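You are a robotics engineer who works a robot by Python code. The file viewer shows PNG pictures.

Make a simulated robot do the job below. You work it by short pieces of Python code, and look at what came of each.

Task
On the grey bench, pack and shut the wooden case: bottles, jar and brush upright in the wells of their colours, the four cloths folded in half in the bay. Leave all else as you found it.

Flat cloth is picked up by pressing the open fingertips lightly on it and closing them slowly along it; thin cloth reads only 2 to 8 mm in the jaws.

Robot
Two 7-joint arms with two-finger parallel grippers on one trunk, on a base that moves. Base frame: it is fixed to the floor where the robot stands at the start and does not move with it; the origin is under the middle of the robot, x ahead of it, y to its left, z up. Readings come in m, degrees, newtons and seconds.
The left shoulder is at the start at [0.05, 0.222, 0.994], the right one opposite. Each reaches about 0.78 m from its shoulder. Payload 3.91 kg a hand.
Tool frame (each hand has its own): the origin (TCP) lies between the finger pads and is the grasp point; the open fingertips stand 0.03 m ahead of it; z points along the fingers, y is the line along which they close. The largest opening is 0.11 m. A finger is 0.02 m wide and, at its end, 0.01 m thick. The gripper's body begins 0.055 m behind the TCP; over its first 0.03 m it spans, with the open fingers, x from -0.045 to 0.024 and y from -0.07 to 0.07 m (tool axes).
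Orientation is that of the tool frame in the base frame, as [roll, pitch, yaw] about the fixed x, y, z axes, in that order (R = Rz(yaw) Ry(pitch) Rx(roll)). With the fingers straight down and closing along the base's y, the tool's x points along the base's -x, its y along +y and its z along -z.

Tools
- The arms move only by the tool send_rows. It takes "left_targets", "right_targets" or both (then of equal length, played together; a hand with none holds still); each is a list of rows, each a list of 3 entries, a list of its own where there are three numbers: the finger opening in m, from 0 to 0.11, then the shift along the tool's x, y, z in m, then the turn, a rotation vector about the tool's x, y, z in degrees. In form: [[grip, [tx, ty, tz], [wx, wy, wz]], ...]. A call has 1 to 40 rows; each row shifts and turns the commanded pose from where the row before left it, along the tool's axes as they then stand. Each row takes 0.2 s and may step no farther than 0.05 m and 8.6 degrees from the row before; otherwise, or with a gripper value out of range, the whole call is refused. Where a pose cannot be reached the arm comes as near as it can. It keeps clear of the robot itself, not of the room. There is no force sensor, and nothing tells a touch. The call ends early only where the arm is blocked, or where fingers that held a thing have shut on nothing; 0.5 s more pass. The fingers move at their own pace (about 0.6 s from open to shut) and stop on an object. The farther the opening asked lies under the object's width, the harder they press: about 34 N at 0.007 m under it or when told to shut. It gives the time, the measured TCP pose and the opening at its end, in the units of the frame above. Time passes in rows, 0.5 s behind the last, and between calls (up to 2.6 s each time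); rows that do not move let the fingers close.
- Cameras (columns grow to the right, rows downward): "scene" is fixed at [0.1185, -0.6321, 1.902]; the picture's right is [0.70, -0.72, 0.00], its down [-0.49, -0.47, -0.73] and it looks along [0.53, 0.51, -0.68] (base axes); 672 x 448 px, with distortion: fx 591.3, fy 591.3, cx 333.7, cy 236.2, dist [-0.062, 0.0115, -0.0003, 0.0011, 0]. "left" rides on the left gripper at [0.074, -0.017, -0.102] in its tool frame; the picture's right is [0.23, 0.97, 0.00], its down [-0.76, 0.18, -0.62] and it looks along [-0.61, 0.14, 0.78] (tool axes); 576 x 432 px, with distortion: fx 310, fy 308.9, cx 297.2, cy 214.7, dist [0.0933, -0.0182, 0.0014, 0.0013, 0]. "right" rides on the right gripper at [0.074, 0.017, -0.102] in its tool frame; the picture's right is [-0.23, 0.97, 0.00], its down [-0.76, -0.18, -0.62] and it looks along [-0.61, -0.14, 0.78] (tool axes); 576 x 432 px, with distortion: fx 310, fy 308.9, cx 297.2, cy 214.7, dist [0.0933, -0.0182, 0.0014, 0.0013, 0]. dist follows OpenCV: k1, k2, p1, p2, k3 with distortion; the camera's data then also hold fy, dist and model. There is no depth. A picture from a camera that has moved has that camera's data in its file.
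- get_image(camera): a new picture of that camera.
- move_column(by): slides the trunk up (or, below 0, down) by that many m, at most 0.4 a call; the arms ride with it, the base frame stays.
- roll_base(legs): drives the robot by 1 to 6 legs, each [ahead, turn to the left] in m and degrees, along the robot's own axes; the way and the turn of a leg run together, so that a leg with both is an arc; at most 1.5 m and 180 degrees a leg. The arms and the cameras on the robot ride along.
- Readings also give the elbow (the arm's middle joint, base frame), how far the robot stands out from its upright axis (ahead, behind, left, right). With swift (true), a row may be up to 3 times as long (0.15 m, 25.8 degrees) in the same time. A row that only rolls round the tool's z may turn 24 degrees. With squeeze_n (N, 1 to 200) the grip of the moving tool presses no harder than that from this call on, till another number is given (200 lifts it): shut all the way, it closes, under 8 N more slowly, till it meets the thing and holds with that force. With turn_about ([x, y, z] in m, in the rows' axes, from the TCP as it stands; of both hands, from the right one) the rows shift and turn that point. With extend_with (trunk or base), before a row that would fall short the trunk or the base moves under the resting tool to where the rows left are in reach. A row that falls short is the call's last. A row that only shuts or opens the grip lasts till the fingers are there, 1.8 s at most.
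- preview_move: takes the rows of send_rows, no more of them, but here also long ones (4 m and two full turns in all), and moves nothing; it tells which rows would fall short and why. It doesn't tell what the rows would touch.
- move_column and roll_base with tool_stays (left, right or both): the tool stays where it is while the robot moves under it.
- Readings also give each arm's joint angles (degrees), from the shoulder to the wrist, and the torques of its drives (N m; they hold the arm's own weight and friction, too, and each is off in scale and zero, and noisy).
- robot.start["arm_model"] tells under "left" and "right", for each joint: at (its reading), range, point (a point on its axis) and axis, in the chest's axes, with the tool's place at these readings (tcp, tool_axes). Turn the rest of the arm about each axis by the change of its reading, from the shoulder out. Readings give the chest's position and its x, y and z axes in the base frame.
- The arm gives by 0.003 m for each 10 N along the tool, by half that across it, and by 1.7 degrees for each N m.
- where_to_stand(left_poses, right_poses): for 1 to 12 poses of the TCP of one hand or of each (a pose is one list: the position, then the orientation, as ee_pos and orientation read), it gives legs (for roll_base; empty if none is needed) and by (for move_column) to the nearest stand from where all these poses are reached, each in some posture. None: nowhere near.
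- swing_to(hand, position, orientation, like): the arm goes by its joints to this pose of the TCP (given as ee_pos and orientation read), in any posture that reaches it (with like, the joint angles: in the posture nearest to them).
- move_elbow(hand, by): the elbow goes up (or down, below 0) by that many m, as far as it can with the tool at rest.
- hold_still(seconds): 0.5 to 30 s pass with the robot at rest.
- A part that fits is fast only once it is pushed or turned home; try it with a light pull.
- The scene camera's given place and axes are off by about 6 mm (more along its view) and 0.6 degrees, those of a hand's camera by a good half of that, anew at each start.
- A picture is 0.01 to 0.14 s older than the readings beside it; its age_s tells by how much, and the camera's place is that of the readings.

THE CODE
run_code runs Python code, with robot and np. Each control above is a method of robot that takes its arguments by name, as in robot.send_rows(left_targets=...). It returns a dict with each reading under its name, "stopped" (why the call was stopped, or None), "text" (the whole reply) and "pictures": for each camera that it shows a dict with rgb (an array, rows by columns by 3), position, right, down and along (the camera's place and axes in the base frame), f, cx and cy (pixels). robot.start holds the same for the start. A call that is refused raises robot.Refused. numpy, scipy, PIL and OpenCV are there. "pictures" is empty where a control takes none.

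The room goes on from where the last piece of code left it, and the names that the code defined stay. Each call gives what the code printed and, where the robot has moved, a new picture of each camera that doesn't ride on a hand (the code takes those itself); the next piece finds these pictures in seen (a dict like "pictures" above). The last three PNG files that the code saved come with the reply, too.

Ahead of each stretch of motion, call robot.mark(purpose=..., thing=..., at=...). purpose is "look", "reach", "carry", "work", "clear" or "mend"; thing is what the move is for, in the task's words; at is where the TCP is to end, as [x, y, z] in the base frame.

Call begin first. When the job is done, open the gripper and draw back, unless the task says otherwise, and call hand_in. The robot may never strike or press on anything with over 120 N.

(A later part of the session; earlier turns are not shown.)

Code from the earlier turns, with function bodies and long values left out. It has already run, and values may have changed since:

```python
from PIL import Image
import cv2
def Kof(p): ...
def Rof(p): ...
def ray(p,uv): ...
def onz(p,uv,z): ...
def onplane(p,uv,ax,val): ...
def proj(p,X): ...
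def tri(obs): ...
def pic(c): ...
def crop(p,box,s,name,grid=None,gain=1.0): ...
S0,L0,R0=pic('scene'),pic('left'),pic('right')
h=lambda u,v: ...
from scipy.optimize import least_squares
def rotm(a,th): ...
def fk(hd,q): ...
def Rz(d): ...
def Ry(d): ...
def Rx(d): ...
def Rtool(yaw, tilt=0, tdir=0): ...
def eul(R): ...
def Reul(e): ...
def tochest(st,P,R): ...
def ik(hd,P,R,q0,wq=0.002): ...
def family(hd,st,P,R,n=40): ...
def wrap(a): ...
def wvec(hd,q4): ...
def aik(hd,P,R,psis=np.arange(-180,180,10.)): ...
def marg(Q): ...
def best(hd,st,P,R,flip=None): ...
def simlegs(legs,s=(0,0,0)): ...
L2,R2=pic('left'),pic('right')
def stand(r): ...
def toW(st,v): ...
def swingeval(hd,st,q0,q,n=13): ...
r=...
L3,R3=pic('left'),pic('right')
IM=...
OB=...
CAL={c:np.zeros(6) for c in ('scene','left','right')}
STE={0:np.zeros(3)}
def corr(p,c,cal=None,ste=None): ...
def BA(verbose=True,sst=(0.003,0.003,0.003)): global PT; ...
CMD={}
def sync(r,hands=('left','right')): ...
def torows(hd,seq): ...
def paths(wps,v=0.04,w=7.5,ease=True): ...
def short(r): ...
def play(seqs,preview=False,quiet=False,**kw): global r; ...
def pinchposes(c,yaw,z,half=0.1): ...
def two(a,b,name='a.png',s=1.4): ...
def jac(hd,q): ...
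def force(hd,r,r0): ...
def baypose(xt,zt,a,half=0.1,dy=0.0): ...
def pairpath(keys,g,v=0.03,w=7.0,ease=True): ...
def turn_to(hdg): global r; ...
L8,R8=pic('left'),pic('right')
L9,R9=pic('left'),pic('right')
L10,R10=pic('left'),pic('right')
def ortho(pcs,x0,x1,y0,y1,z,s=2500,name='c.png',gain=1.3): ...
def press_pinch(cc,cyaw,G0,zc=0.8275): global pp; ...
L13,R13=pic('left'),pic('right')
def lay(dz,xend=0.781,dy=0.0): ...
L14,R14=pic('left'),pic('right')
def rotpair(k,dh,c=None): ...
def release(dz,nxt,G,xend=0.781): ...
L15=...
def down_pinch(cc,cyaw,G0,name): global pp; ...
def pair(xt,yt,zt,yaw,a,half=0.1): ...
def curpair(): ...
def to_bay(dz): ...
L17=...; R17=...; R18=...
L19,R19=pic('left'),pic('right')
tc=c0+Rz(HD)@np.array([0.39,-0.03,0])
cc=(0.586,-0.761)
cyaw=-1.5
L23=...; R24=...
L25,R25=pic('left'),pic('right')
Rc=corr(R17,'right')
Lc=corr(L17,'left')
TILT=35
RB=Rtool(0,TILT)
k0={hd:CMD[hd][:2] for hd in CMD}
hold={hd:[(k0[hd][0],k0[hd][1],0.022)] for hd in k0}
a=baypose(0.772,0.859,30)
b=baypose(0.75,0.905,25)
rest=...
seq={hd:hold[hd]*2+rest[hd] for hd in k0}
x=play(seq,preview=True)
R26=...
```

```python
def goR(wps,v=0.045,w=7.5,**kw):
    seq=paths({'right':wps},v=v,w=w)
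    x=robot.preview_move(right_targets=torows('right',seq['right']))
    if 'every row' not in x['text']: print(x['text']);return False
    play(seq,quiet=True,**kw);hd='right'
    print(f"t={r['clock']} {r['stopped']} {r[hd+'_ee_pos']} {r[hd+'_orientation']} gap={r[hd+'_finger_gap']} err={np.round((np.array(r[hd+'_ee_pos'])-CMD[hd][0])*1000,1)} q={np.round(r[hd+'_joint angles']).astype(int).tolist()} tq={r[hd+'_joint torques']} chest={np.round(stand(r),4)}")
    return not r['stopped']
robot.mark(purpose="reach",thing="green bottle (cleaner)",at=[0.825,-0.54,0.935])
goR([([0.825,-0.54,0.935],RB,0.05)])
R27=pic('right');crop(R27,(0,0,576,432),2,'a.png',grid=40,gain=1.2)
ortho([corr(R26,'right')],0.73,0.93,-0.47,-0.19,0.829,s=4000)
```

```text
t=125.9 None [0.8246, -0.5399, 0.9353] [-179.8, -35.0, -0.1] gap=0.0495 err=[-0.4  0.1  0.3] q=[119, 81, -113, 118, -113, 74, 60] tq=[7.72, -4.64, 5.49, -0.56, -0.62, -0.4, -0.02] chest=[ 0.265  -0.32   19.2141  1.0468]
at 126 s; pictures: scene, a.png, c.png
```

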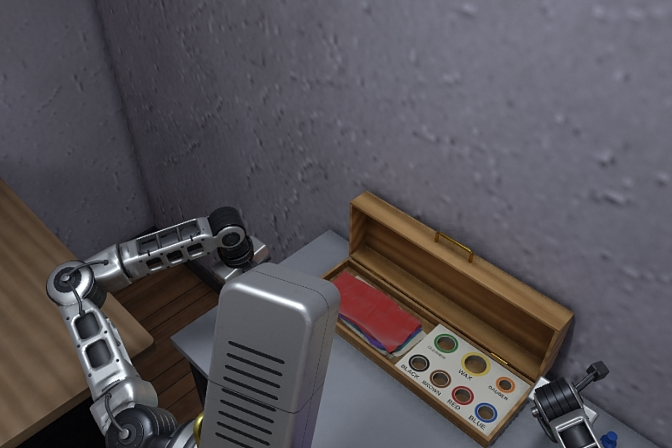

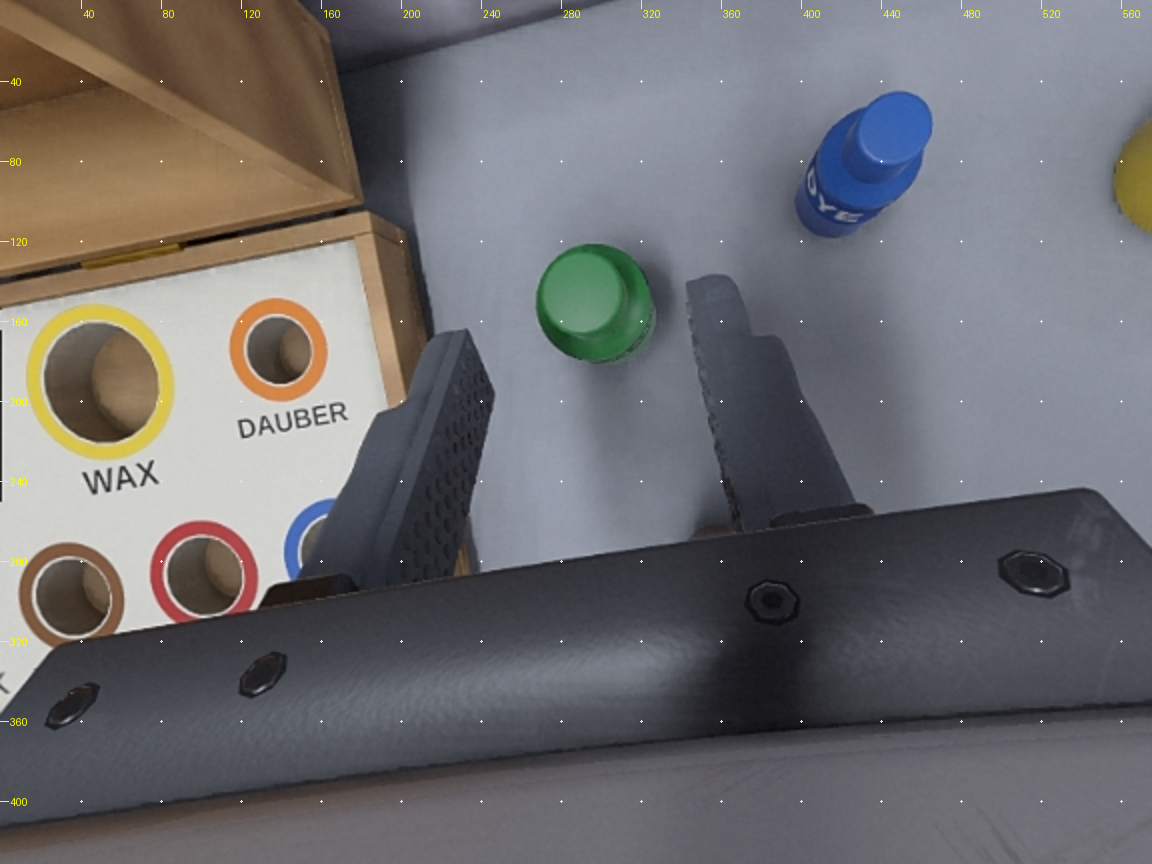

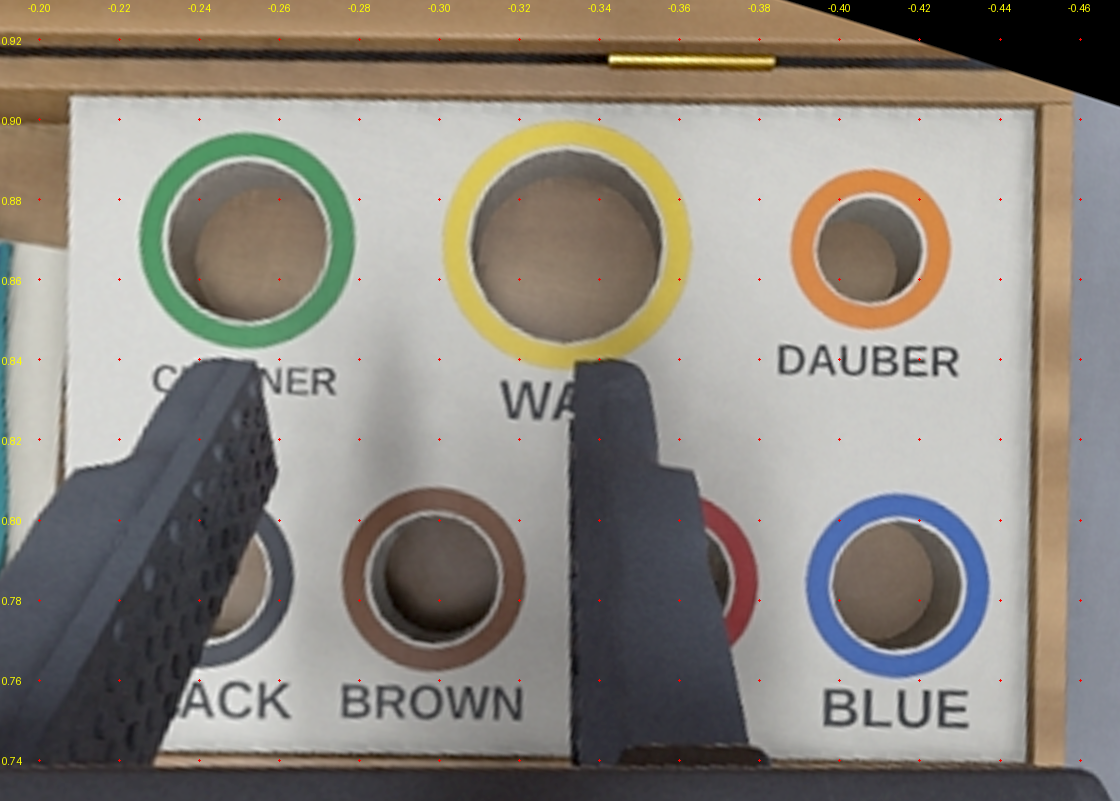

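```python
from scipy.ndimage import map_coordinates
ZW=0.829
WELL={'green':([0.8697,-0.252],0.0268),'wax':([0.8685,-0.332],0.031),'daub':([0.8675,-0.408],0.0198),'black':([0.786,-0.241],0.0228),'brown':([0.7855,-0.299],0.0228),'red':([0.7845,-0.357],0.0228),'blue':([0.7835,-0.415],0.0228)}
def backz(p,uv,z):
    n=cv2.undistortPointsIter(np.array(uv,float).reshape(-1,1,2),Kof(p),np.array(p['dist'],float),None,None,(3,50,1e-9)).reshape(-1,2)
    d=np.c_[n,np.ones(len(n))]@Rof(p).T;return p['position']+d*((z-p['position'][2])/d[:,2])[:,None]
def fitc(P,c0,r0,fixr=False):
    f=(lambda x:np.linalg.norm(P-x[:2],axis=1)-r0) if fixr else (lambda x:np.linalg.norm(P-x[:2],axis=1)-x[2])
    s=least_squares(f,np.r_[c0,r0],loss='cauchy',f_scale=0.0003,x_scale=0.001)
    return s.x[:2],(r0 if fixr else s.x[2]),np.abs(f(s.x))
def sample(p,X):
    uv=proj(p,X.reshape(-1,3));a=p['rgb'].astype(float)
    ok=(uv[:,0]>2)&(uv[:,0]<a.shape[1]-3)&(uv[:,1]>2)&(uv[:,1]<a.shape[0]-3)
    col=np.stack([map_coordinates(a[...,k],[uv[:,1],uv[:,0]],order=1,mode='nearest') for k in range(3)],-1)
    return col.reshape(X.shape),ok.reshape(X.shape[:-1])
def ring(p,c,R,z=ZW,search=0.006,N=72):
    """outer edge of a coloured ring on the white insert"""
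    c=np.array(c,float);th=np.linspace(0,2*np.pi,N,endpoint=False);U=np.c_[np.cos(th),np.sin(th)]
    def pts(c,rs): return np.concatenate([c+U[:,None,:]*rs[None,:,None],np.full((N,len(rs),1),z)],-1)
    bestv=-1
    for dx in np.arange(-search,search+1e-6,0.001):
        for dy in np.arange(-search,search+1e-6,0.001):
            col,ok=sample(p,pts(c+[dx,dy],np.array([R-0.0015,R+0.0015])));m=col.min(-1)
            v=(np.clip(m[:,1]-m[:,0],-60,60)*ok.all(1)).sum()
            if v>bestv: bestv,cb=v,c+[dx,dy]
    if bestv<=0: return None
    c=cb
    for it in range(2):
        rs=np.linspace(R-0.0028,R+0.0028,57);col,ok=sample(p,pts(c,rs));m=col.mean(-1);E=[]
        white=np.percentile(m[ok.all(1)][:,-6:].mean(1),80) if ok.all(1).any() else 0
        for i in range(N):
            if not ok[i].all(): continue
            y=m[i] if (m[i,-6:].mean()-m[i,:6].mean())>45 else col[i].min(-1)
            lo,hi=y[:6].mean(),y[-6:].mean()
            if hi-lo<25 or m[i,-6:].mean()<0.75*white: continue
            g=np.clip((hi-y)/(hi-lo),0,1).mean();E.append(c+U[i]*(rs[0]+g*(rs[-1]-rs[0])))
        if len(E)<0.4*N: return None
        c,rr,e=fitc(np.array(E),c,R)
    return c,rr,float((e<0.0006).sum()/N)
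views=dict(R2=(R2,'right',1),L2=(L2,'left',1),R3=(R3,'right',1),R8=(R8,'right',2),R9=(R9,'right',2),R10=(R10,'right',2),R13=(R13,'right',2),R14=(R14,'right',2),L15=(L15,'left',3),L17=(L17,'left',3),R18=(R18,'right',4),R19=(R19,'right',4),R24=(R24,'right',6),R25=(R25,'right',6),R26=(R26,'right',6),R27=(R27,'right',6))
RO={}
for k,(p,cam,s) in views.items():
    pc=corr(p,cam)
    for n,(c,R) in WELL.items():
        uv=proj(pc,[c[0],c[1],ZW])[0]
        if not(0<uv[0]<576 and 0<uv[1]<320) or (np.array([c[0],c[1],ZW])-pc['position'])@pc['along']<0: continue
        o=ring(pc,c,R)
        if o and o[2]>0.55:
            print(k,n,o[0],round(o[1],4),round(o[2],2));RO.setdefault(n,{})[k]=tuple(proj(pc,[o[0][0],o[0][1],ZW])[0])
```

```text
R2 blue [ 0.7847 -0.4144] 0.0229 0.76
L2 black [ 0.7869 -0.2405] 0.0227 1.0
L2 brown [ 0.7862 -0.2986] 0.0227 1.0
L2 red [ 0.7855 -0.3571] 0.0227 0.82
L2 blue [ 0.7847 -0.4152] 0.0228 0.61
R3 brown [ 0.7869 -0.2987] 0.023 0.85
R3 red [ 0.7861 -0.3568] 0.0229 1.0
R3 blue [ 0.7853 -0.4146] 0.0229 1.0
R8 green [ 0.871  -0.2526] 0.027 0.68
R9 green [ 0.8708 -0.2525] 0.0269 1.0
R10 green [ 0.8713 -0.2525] 0.027 1.0
R10 wax [ 0.87   -0.3325] 0.031 0.62
R10 black [ 0.7871 -0.2412] 0.0229 0.56
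R10 brown [ 0.7862 -0.2992] 0.0229 0.57
R13 green [ 0.8709 -0.2528] 0.027 0.75
R14 green [ 0.8713 -0.2529] 0.027 1.0
L15 blue [ 0.7877 -0.4139] 0.0231 0.6
L17 red [ 0.7872 -0.355 ] 0.023 0.86
L17 blue [ 0.7866 -0.4133] 0.023 1.0
R18 green [ 0.8707 -0.2525] 0.027 0.86
R19 green [ 0.8711 -0.2528] 0.027 1.0
R24 green [ 0.8709 -0.2527] 0.027 0.99
R25 green [ 0.8712 -0.253 ] 0.027 1.0
R26 green [ 0.8699 -0.2517] 0.0269 1.0
R26 wax [ 0.8688 -0.3316] 0.0309 0.9
R26 daub [ 0.8678 -0.4075] 0.02 1.0
R26 brown [ 0.7853 -0.2983] 0.023 1.0
R26 blue [ 0.7837 -0.4143] 0.0229 1.0
R27 wax [ 0.8692 -0.3326] 0.0309 1.0
R27 daub [ 0.8682 -0.4084] 0.02 1.0
R27 brown [ 0.7858 -0.2993] 0.0229 0.76
R27 red [ 0.785  -0.3574] 0.0229 0.72
at 126 s; pictures: none, as the robot has not moved
```

```python
for k,(p,cam,s) in views.items(): IM[k]=(p,cam,1)
for n,d in RO.items():
    key='w_'+n;old={k:v for k,v in OB.get(key,{}).items() if k=='S0'};OB[key]={**old,**d}
OB['w_green']['S0']=(445.5,343);OB['w_wax']['S0']=(475,363.5);OB['w_daub']['S0']=(505,384)
BA(verbose=False,sst=(0.004,0.004,0.005));print(CAL,STE)
for n in WELL: print(n,PT['w_'+n],tri([(corr(IM[k][0],IM[k][1]),uv) for k,uv in RO[n].items()]))
crop(R27,(250,100,350,200),9,'a.png',grid=10,gain=1.2)
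crop(R27,(380,30,480,130),9,'b.png',grid=10,gain=1.2)
crop(L17,(440,220,540,320),9,'c.png',grid=10,gain=1.5)
```

```text
{'scene': array([ 0.0011, -0.0005, -0.0053,  0.0005, -0.0021,  0.0013]), 'left': array([-0.0046, -0.0001,  0.0006, -0.0006,  0.0107,  0.0006]), 'right': array([ 0.0033, -0.0018,  0.0021, -0.0024, -0.0053, -0.0013])} {0: array([0., 0., 0.]), 1: array([ 0.0022, -0.001 ,  0.0045])}
green [ 0.873  -0.2497  0.8284] (array([ 0.8711, -0.2515,  0.8284]), [0.0002, 0.0003, 0.0001, 0.0002, 0.0, 0.0001, 0.0001, 0.0001, 0.0001, 0.0002])
wax [ 0.8726 -0.3297  0.8281] (array([ 0.8703, -0.3316,  0.8281]), [0.0003, 0.0003, 0.0003])
daub [ 0.8721 -0.4058  0.8279] (array([ 0.8695, -0.4075,  0.8278]), [0.0001, 0.0001])
black [ 0.7885 -0.2382  0.8289] (array([ 0.7873, -0.2411,  0.8269]), [0.0002, 0.0002])
brown [ 0.7887 -0.2966  0.828 ] (array([ 0.7865, -0.298 ,  0.8281]), [0.0004, 0.0004, 0.0004, 0.0001, 0.0004])
red [ 0.7884 -0.3545  0.8278] (array([ 0.7859, -0.356 ,  0.8281]), [0.0006, 0.0001, 0.0005, 0.0004])
blue [ 0.7876 -0.4125  0.8286] (array([ 0.7849, -0.4138,  0.8286]), [0.0002, 0.0004, 0.0002, 0.0002, 0.0003, 0.0004])
at 126 s; pictures: a.png, b.png, c.png
```

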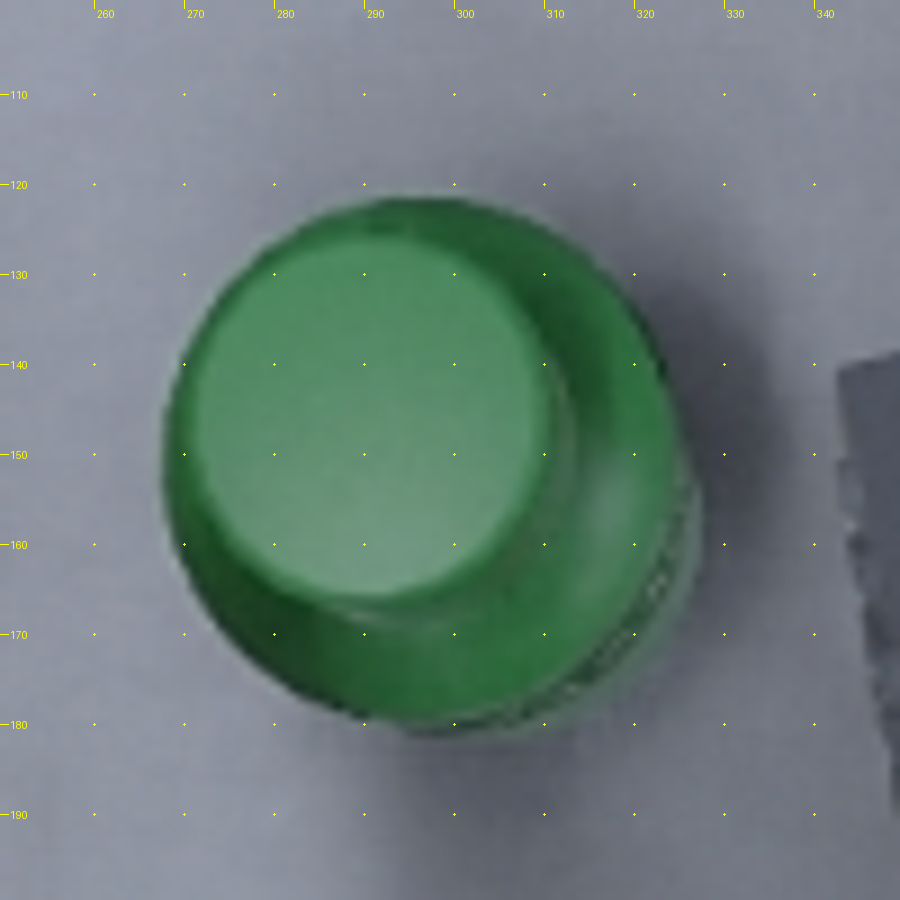

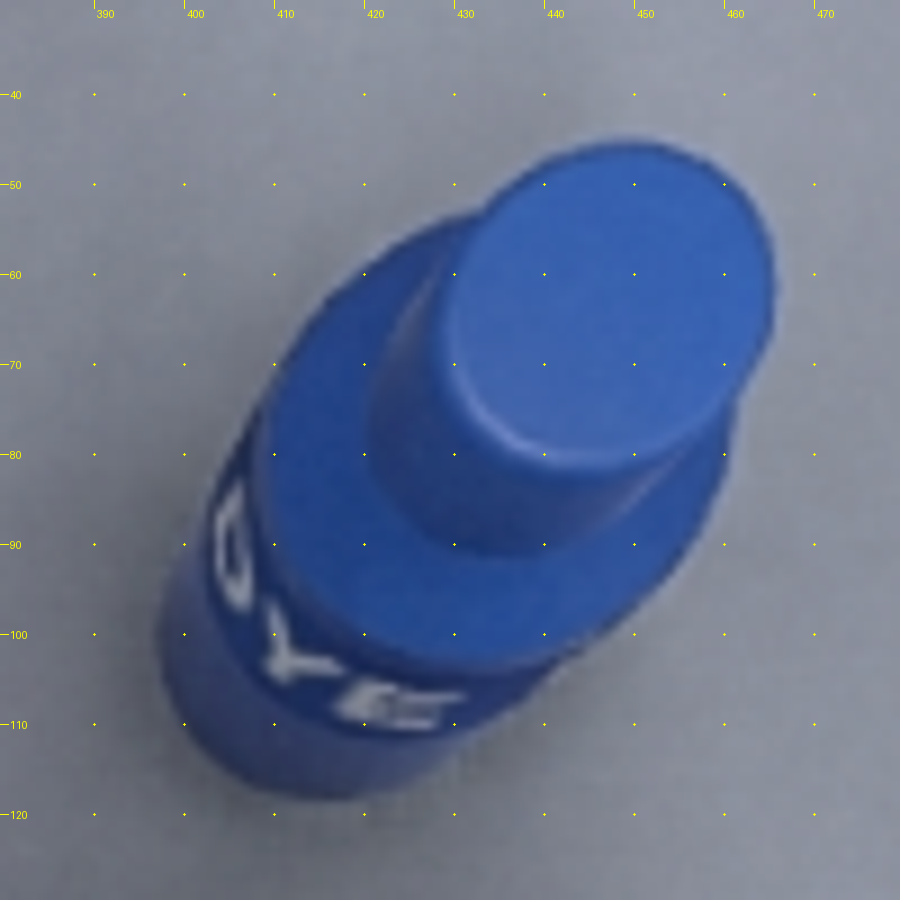

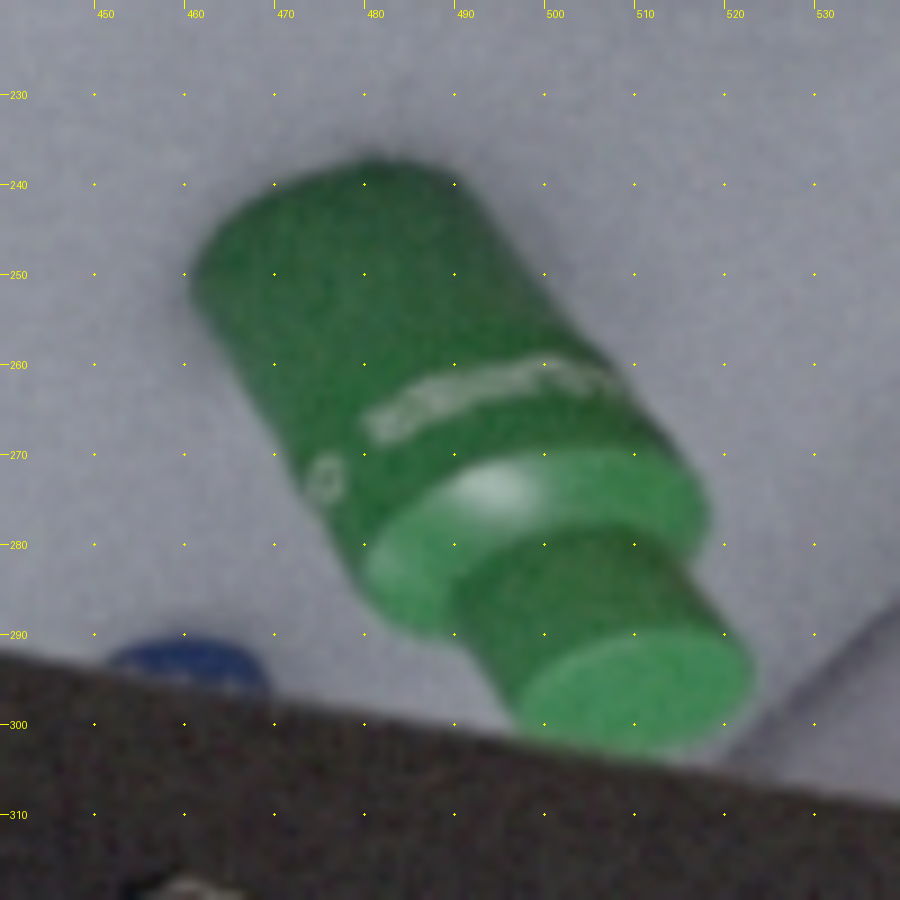

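```python
ZW=0.8281
WELLP={'green':np.array([0.8711,-0.2515]),'wax':np.array([0.8703,-0.3316]),'daub':np.array([0.8695,-0.4075]),'black':np.array([0.7872,-0.240]),'brown':np.array([0.7865,-0.298]),'red':np.array([0.7858,-0.356]),'blue':np.array([0.785,-0.4139])}
def circ_px(p,uvs,z):
    P=backz(p,uvs,z)[:,:2];A=np.c_[2*P,np.ones(len(P))];s=np.linalg.lstsq(A,(P**2).sum(1),rcond=None)[0]
    return s[:2],round(float(np.sqrt(s[2]+s[:2]@s[:2])),4)
def overlay(p,circs,box,s,name,gain=1.3):
    from PIL import ImageDraw
    crop(p,box,s,name,gain=gain);im=Image.open(name);d=ImageDraw.Draw(im);th=np.linspace(0,2*np.pi,49)
    for (x,y,z,R) in circs:
        uv=proj(p,np.c_[x+R*np.cos(th),y+R*np.sin(th),np.full(len(th),z)])
        for u,v in uv[:-1]:
            U,V=(u+.5-box[0])*s,(v+.5-box[1])*s;d.ellipse([U-1.3,V-1.3,U+1.3,V+1.3],fill=(255,255,0))
    im.save(name)
Rc=corr(R27,'right');Lc=corr(L17,'left')
gt=tri([(Rc,(290.5,146)),(Lc,(510,296.5))]);print(gt)
print('green cap',circ_px(Rc,[(270.5,146),(290,125.3),(310.5,146),(290,166.5)],gt[0][2]))
for z in (0.845,0.85): print('green body',z,circ_px(Rc,[(267.5,151),(296,121.3),(317,130),(275,170),(276,130)],z))
for z in (0.799,0.801): print('green foot',z,circ_px(Lc,[(460.5,250),(468,241.5),(482,237),(490,239.5)],z),circ_px(Rc,[(327.7,157),(320,175),(304,182)],z))
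for z in (0.864,0.867,0.87): print('blue cap',z,circ_px(Rc,[(449,45),(465.8,62),(445,81.8),(428.3,65),(433.3,53)],z))
for z in (0.848,0.851,0.854): print('blue capfoot',z,circ_px(Rc,[(420.3,76),(425,86.5),(437,91.3),(445,89)],z))
for z in (0.843,0.846,0.849): print('blue shoulder',z,circ_px(Rc,[(432,53),(414,65),(408,84),(432,104),(452,95),(461,79)],z))
for z in (0.799,0.801): print('blue foot',z,circ_px(Rc,[(397,101),(402,113),(415,118.5),(427,115)],z))
x,y=gt[0][:2]
overlay(Lc,[(x,y,0.80,0.0185),(x,y,0.847,0.0185),(x,y,0.854,0.012),(x,y,gt[0][2],0.012)],(440,220,540,320),9,'c.png')
```

```text
(array([ 0.8601, -0.5357,  0.8727]), [0.0003, 0.0003])
green cap (array([ 0.8598, -0.5358]), 0.0121)
green body 0.845 (array([ 0.8608, -0.5352]), 0.0196)
green body 0.85 (array([ 0.86  , -0.5358]), 0.0192)
green foot 0.799 (array([ 0.8618, -0.5371]), 0.0183) (array([ 0.8611, -0.5348]), 0.0204)
green foot 0.801 (array([ 0.8598, -0.5355]), 0.0182) (array([ 0.8609, -0.535 ]), 0.0202)
blue cap 0.864 (array([ 0.8866, -0.6292]), 0.0096)
blue cap 0.867 (array([ 0.8857, -0.6282]), 0.0094)
blue cap 0.87 (array([ 0.8848, -0.6271]), 0.0093)
blue capfoot 0.848 (array([ 0.8871, -0.6298]), 0.0103)
blue capfoot 0.851 (array([ 0.8863, -0.6288]), 0.0102)
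blue capfoot 0.854 (array([ 0.8854, -0.6278]), 0.01)
blue shoulder 0.843 (array([ 0.8861, -0.6285]), 0.0153)
blue shoulder 0.846 (array([ 0.8853, -0.6276]), 0.015)
blue shoulder 0.849 (array([ 0.8845, -0.6266]), 0.0148)
blue foot 0.799 (array([ 0.8865, -0.6289]), 0.0146)
blue foot 0.801 (array([ 0.8861, -0.6283]), 0.0145)
at 126 s; pictures: c.png
```

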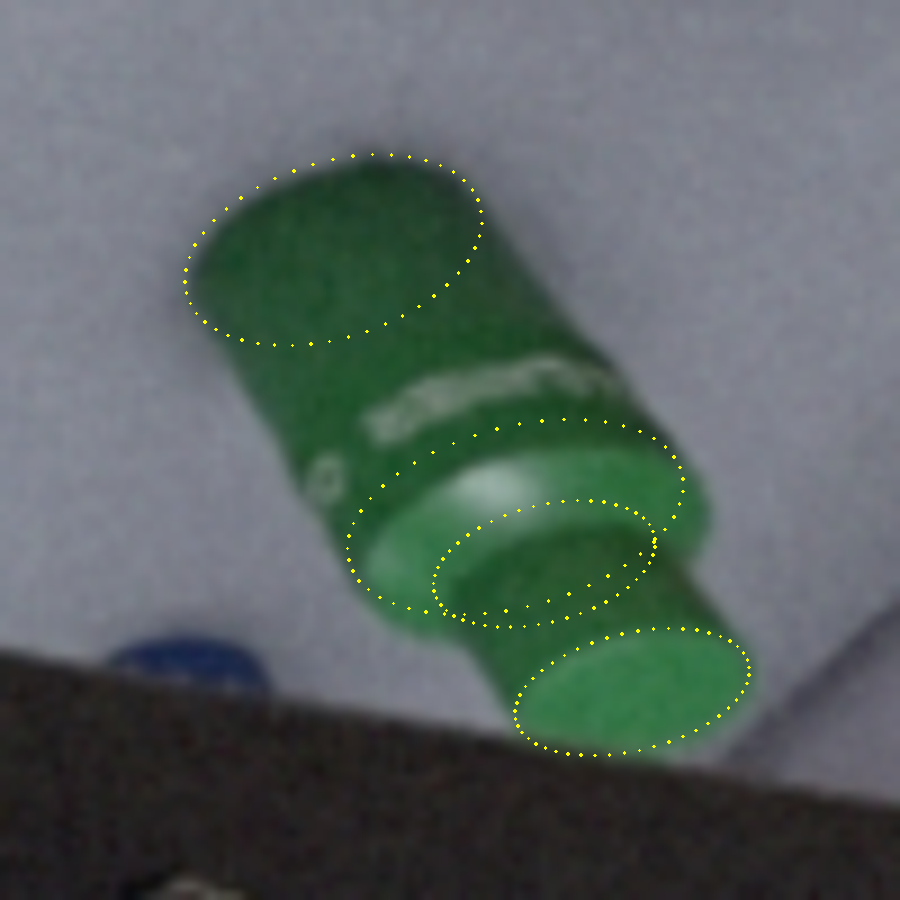

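```python
def gpose(ax,zlow,yaw=0): return np.array([ax[0],ax[1],zlow+0.0303])+Rz(yaw)@np.array([-0.011,0,0])
ax=np.array([0.860,-0.5357]);Pg=gpose(ax,0.8575)
robot.mark(purpose="reach",thing="green bottle (cleaner)",at=Pg.tolist())
goR([(Pg+[-0.004,0,0.018],RB,0.044),(Pg,RB,0.044)],v=[0.025,0.015])
R28=pic('right');crop(R28,(160,40,440,320),3.4,'a.png',grid=20,gain=1.2)
Rc=corr(R28,'right')
overlay(Rc,[(ax[0],ax[1],0.852,0.019),(ax[0],ax[1],0.8725,0.012)],(200,60,400,260),4.5,'b.png')
```

```text
t=127.0 None [0.8497, -0.535, 0.8879] [-179.9, -35.0, -0.1] gap=0.0445 err=[0.7 0.7 0.1] q=[115, 76, -119, 113, -118, 65, 63] tq=[8.98, -4.14, 5.86, -0.1, -0.62, -0.32, 0.03] chest=[ 0.2651 -0.32   19.2087  1.0478]
at 127 s; pictures: scene, a.png, b.png
```

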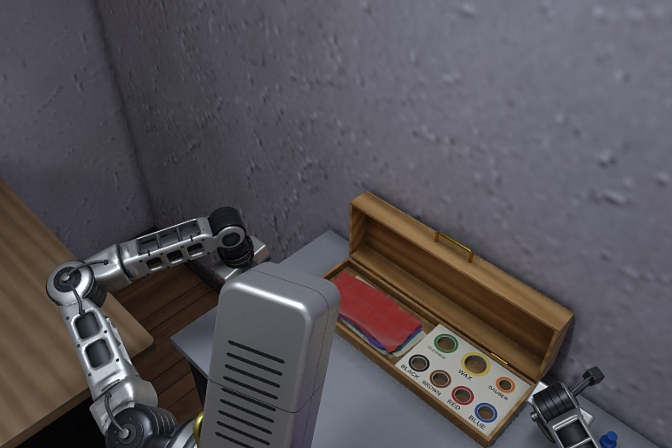

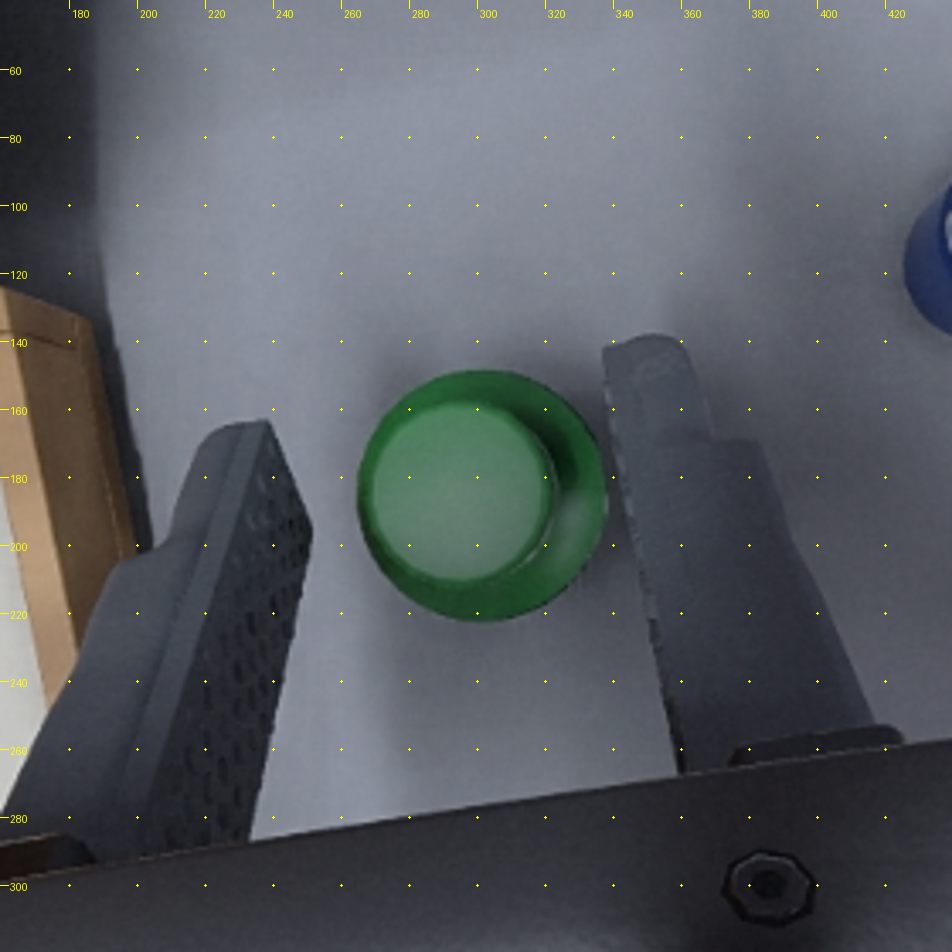

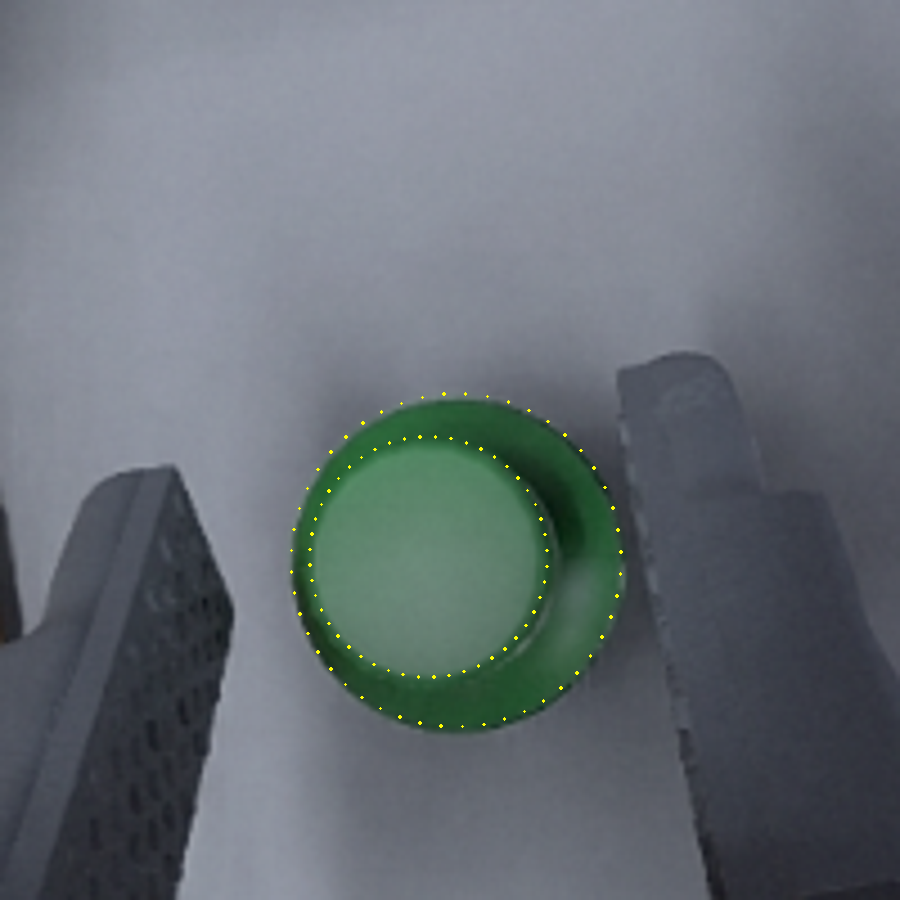

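```python
def tool(r,hd='right'): return np.array(r[hd+'_ee_pos']),Reul(r[hd+'_orientation'])
P,R=tool(r);g=r['right_finger_gap']/2
print(proj(Rc,[P+R@np.array([sx*0.01,sy*g,0.03]) for sx,sy in [(1,-1),(-1,-1),(1,1)]]))
def grip(g,n=1,**kw):
    P,R,_=CMD['right'];play({'right':[(P,R,g)]*n},quiet=True,**kw);print('t',r['clock'],'gap',r['right_finger_gap'],r['right_ee_pos'],r['stopped'])
grip(0.0,squeeze_n=15)
R29=pic('right');r29=r
crop(R29,(200,60,400,260),4.5,'a.png',grid=20,gain=1.2)
```

```text
[[241.7304 161.1587]
 [255.1926 195.2536]
 [336.1827 141.0464]]
t 128.6 gap 0.0242 [0.8494, -0.5353, 0.8881] None
at 129 s; pictures: scene, a.png
```

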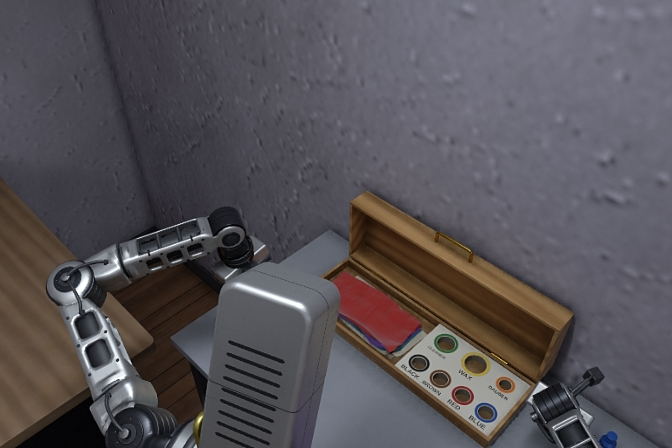

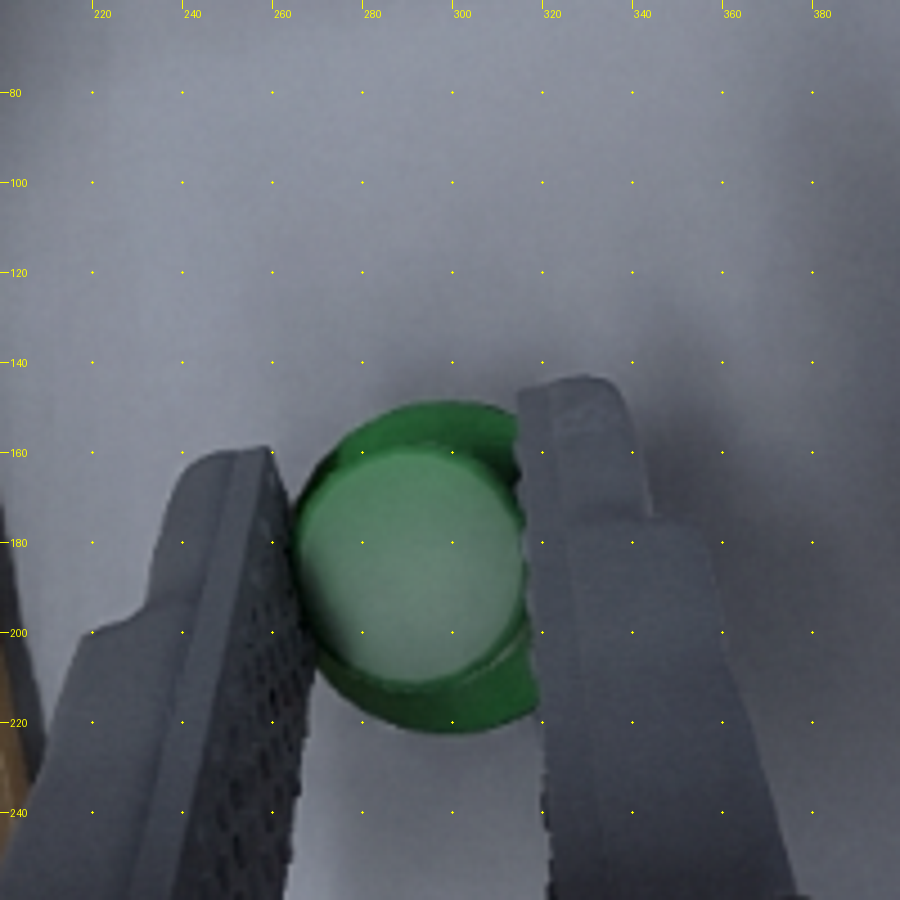

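```python
Rc=corr(R29,'right')
ct=circ_px(Rc,[(264.7,184),(272,165),(290,158.5),(306,163),(290,211.7),(275,205.5),(305,207)],0.8725);print(ct)
cb=circ_px(Rc,[(283,152.5),(299,148.6),(313,151.5),(318,217.5),(299,222.5),(280,217),(271,210)],0.852);print(cb)
P,R=tool(r);off=np.r_[(ct[0]+cb[0])/2-P[:2],0.8005-P[2]];print('foot offset',off)
def wellpose(n,off,zfoot): return np.r_[WELLP[n],zfoot]-off
Ph=wellpose('green',off,0.835)
robot.mark(purpose="carry",thing="green bottle (cleaner)",at=wellpose('green',off,0.808).tolist())
Pg=CMD['right'][0]
goR([(Pg+[0,0.002,0.035],RB,0),(Pg+[0.0,0.05,0.06],RB,0),(Ph+[-0.004,-0.04,0.022],RB,0),(Ph,RB,0)],v=[0.022,0.035,0.042,0.022])
R30=pic('right');crop(R30,(0,0,576,432),2,'a.png',grid=40,gain=1.2)
def checkwell(p,off,circs,box=(200,80,400,280)):
    pc=corr(p,'right');P,R=tool(r);foot=P+R@RB.T@off;ds=[]
    for n,(c,Rr) in WELL.items():
        uv=proj(pc,np.r_[WELLP[n],ZW])[0]
        if 0<uv[0]<576 and 0<uv[1]<300:
            o=ring(pc,WELLP[n],Rr+0.0001,z=ZW,search=0.002)
            if o and o[2]>0.5: print(n,'seen off by mm',np.round((o[0]-WELLP[n])*1000,1),round(o[1],4),round(o[2],2));ds.append(o[0]-WELLP[n])
    print('foot',foot)
    overlay(pc,[(foot[0],foot[1],foot[2]+hh,rr) for hh,rr in circs]+[(WELLP[n][0],WELLP[n][1],ZW,WELL[n][1]) for n in WELL],box,4.5,'b.png')
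    return foot,(np.mean(ds,0) if ds else None)
checkwell(R30,off,[(0.0515,0.019),(0.072,0.012)])
```

```text
(array([ 0.8595, -0.534 ]), 0.012)
(array([ 0.8592, -0.5348]), 0.019)
foot offset [ 0.0099  0.0009 -0.0876]
t=131.4 None [0.8609, -0.2515, 0.9224] [-179.8, -35.0, -0.1] gap=0.0242 err=[-0.3  0.9 -0.2] q=[108, 24, -110, 87, -108, 74, 86] tq=[16.36, 0.46, 5.53, -0.99, -0.68, -0.08, -0.06] chest=[ 0.2651 -0.32   19.2087  1.0478]
wax seen off by mm [ 0.  -0.1] 0.0311 0.79
daub seen off by mm [-0.2 -0.4] 0.0201 0.51
foot [ 0.8708 -0.2504  0.8348]
at 131 s; pictures: scene, a.png, b.png
```

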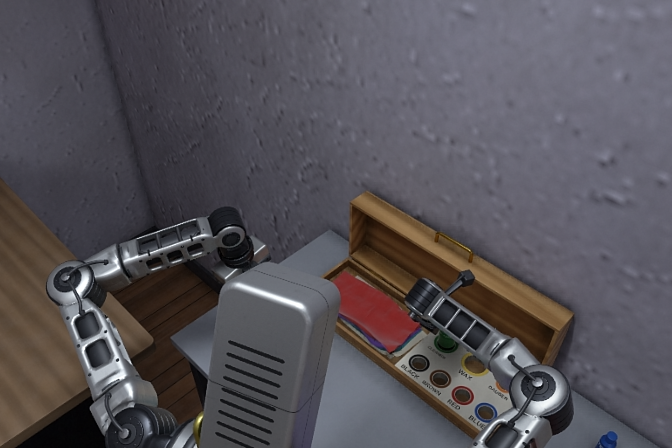

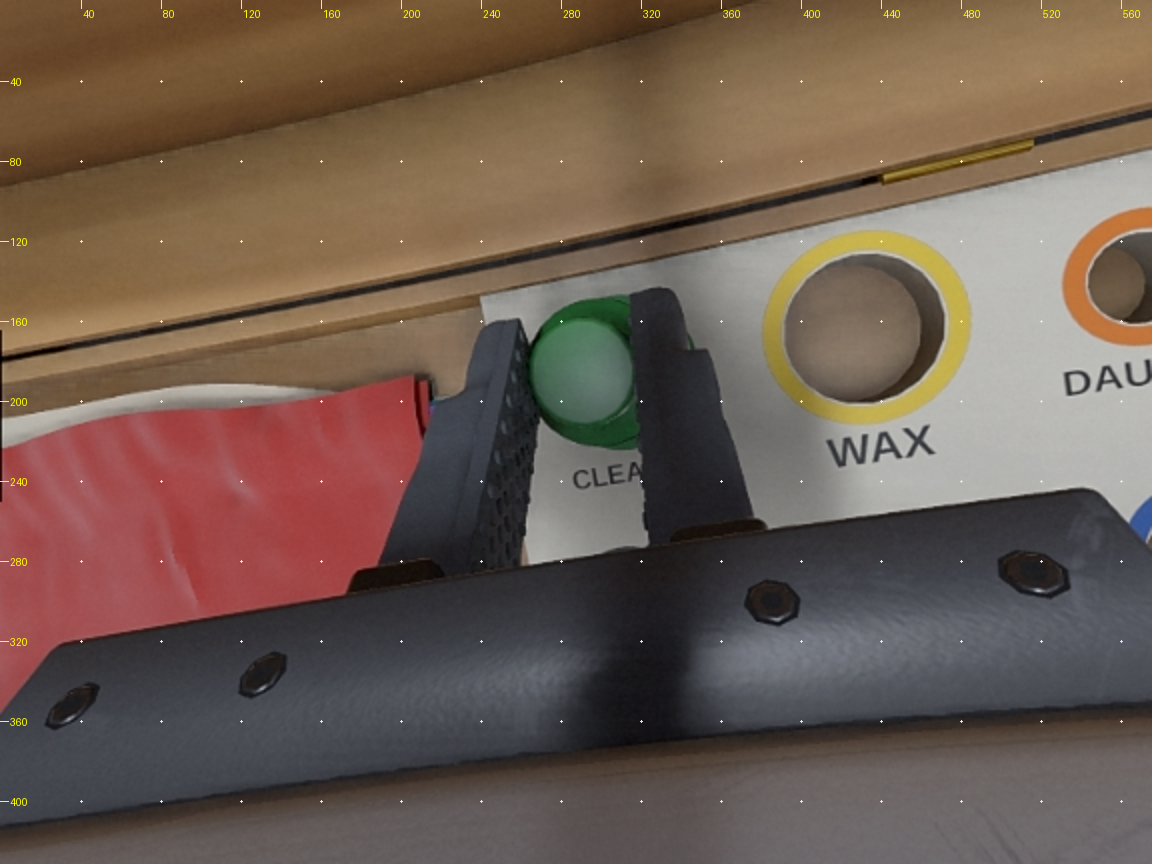

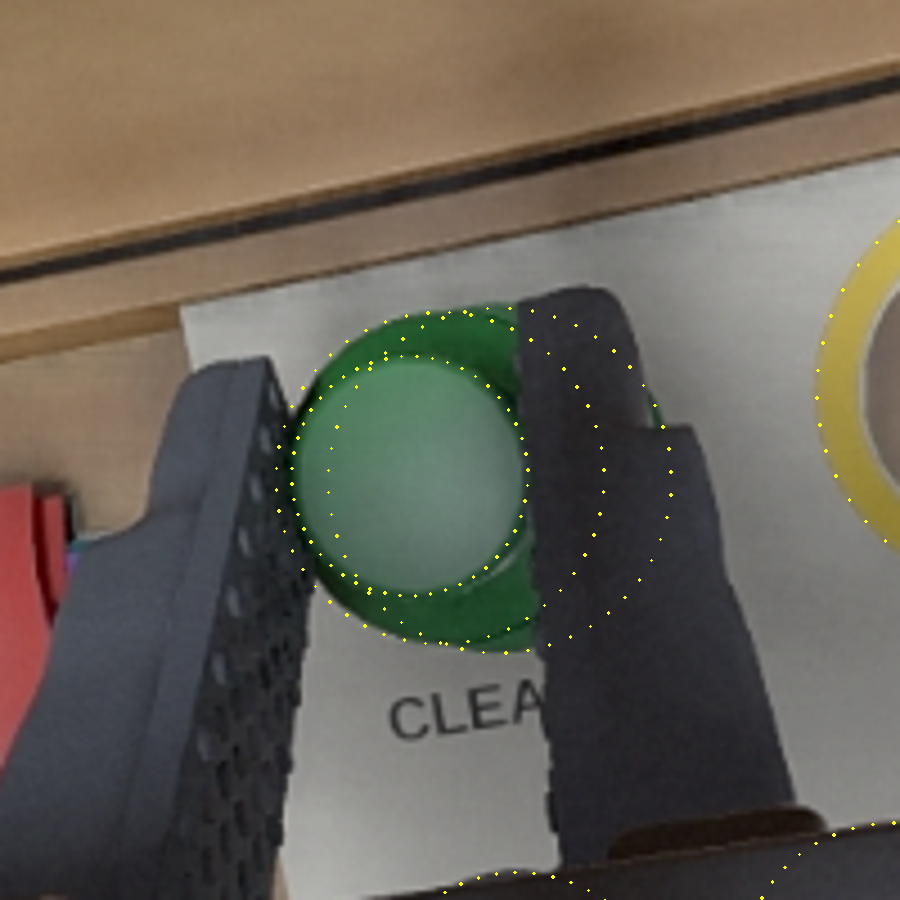

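```python
def lower(P0,off,zs,name=''):
    r0=r
    for z in zs:
        P=P0.copy();P[2]=z-off[2];Pc,Rr,g=CMD['right'];n=max(1,int(np.ceil(abs(P[2]-Pc[2])/0.007)))
        play({'right':[(Pc+(P-Pc)*(i+1)/n,Rr,g) for i in range(n)]},quiet=True)
        e=np.array(r['right_ee_pos'])-P;F=force('right',r,r0)
        print(f"foot cmd {z:.4f} at {r['right_ee_pos'][2]+off[2]:.4f} err {np.round(e*1000,1)} F {F:.1f} gap {r['right_finger_gap']} ori {r['right_orientation']} {r['stopped']}")
        if e[2]>0.0018 or F>4 or r['stopped']: return False
    return True
P0=Ph+np.array([0.0003,-0.0003,0])
lower(P0,off,[0.822,0.810,0.806])
R31=pic('right');checkwell(R31,off,[(0.0515,0.019),(0.072,0.012)])
crop(pic('scene'),(400,290,520,410),7,'a.png')
```

```text
foot cmd 0.8220 at 0.8221 err [0.2 0.4 0.1] F 0.2 gap 0.0242 ori [-179.9, -35.0, -0.1] None
foot cmd 0.8100 at 0.8102 err [0.4 0.2 0.2] F 1.2 gap 0.0242 ori [-179.8, -35.0, -0.1] None
foot cmd 0.8060 at 0.8084 err [0.5 0.4 2.4] F 4.2 gap 0.0242 ori [-179.8, -35.1, -0.2] None
wax seen off by mm [ 0.1 -0.1] 0.0311 0.81
foot [ 0.8721 -0.2512  0.8084]
at 133 s; pictures: scene, b.png, a.png
```

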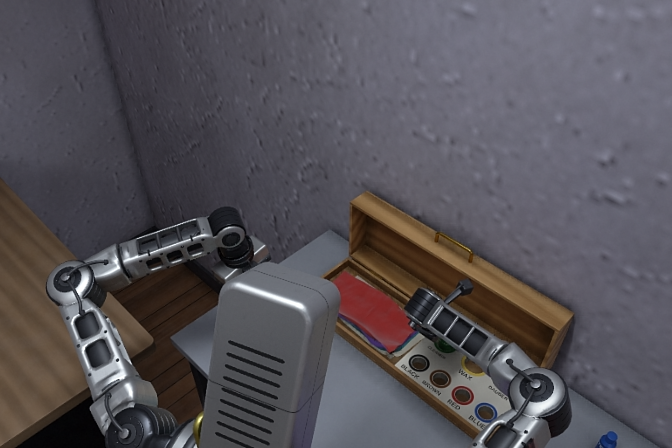

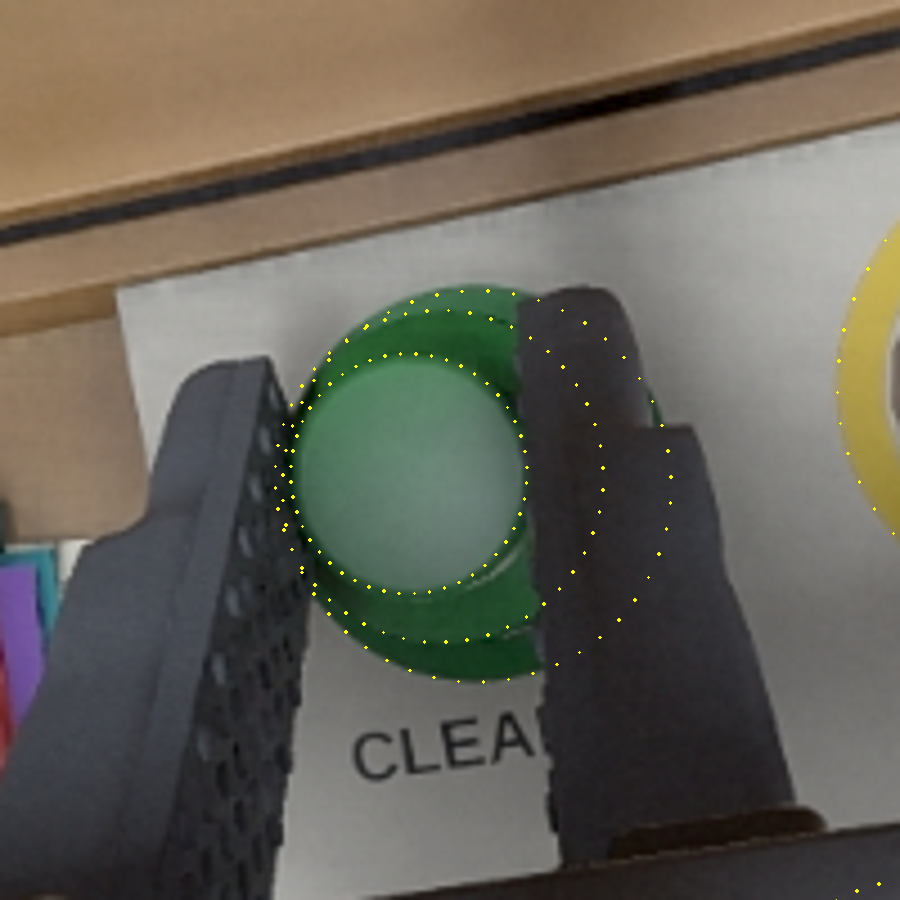

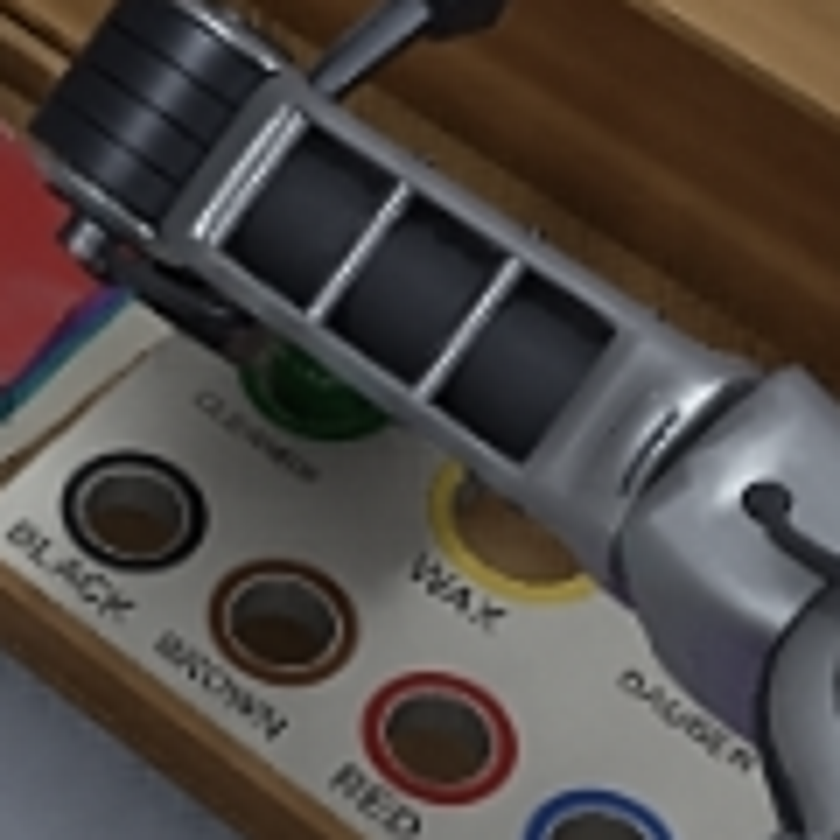

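```python
def letgo(gopen,nxt,gn,name,nname):
    P,Rr,_=CMD['right'];P=P+[0,0,0.002]
    robot.mark(purpose="clear",thing=name,at=(P+[-0.012,0,0.04]).tolist())
    play({'right':[(P,Rr,gopen)]},quiet=True);print('open',r['right_finger_gap'],r['stopped'])
    if r['stopped']: sync(r,('right',))
    robot.mark(purpose="reach",thing=nname,at=list(map(float,nxt[-1][0])))
    return goR([(P+[-0.008,0,0.03],Rr,gopen),(P+[-0.02,-0.04,0.052],Rr,gopen)]+[(p,R,gn) for p,R in nxt],v=[0.025,0.04]+[0.046]*len(nxt))
letgo(0.042,[(np.array([0.825,-0.775,0.955]),RB)],0.066,"green bottle (cleaner)","wax jar")
R32=pic('right');crop(R32,(0,0,576,432),2,'a.png',grid=40,gain=1.2)
crop(pic('scene'),(400,290,520,410),7,'b.png')
```

```text
open 0.0421 None
t=137.4 None [0.8253, -0.7752, 0.9549] [180.0, -35.3, 0.3] gap=0.0651 err=[ 0.3 -0.2 -0.1] q=[130, 104, -109, 95, -104, 77, 9] tq=[3.8, -9.3, 5.77, 1.76, -0.18, -0.68, 0.04] chest=[ 0.265  -0.32   19.2087  1.0472]
at 137 s; pictures: scene, a.png, b.png
```

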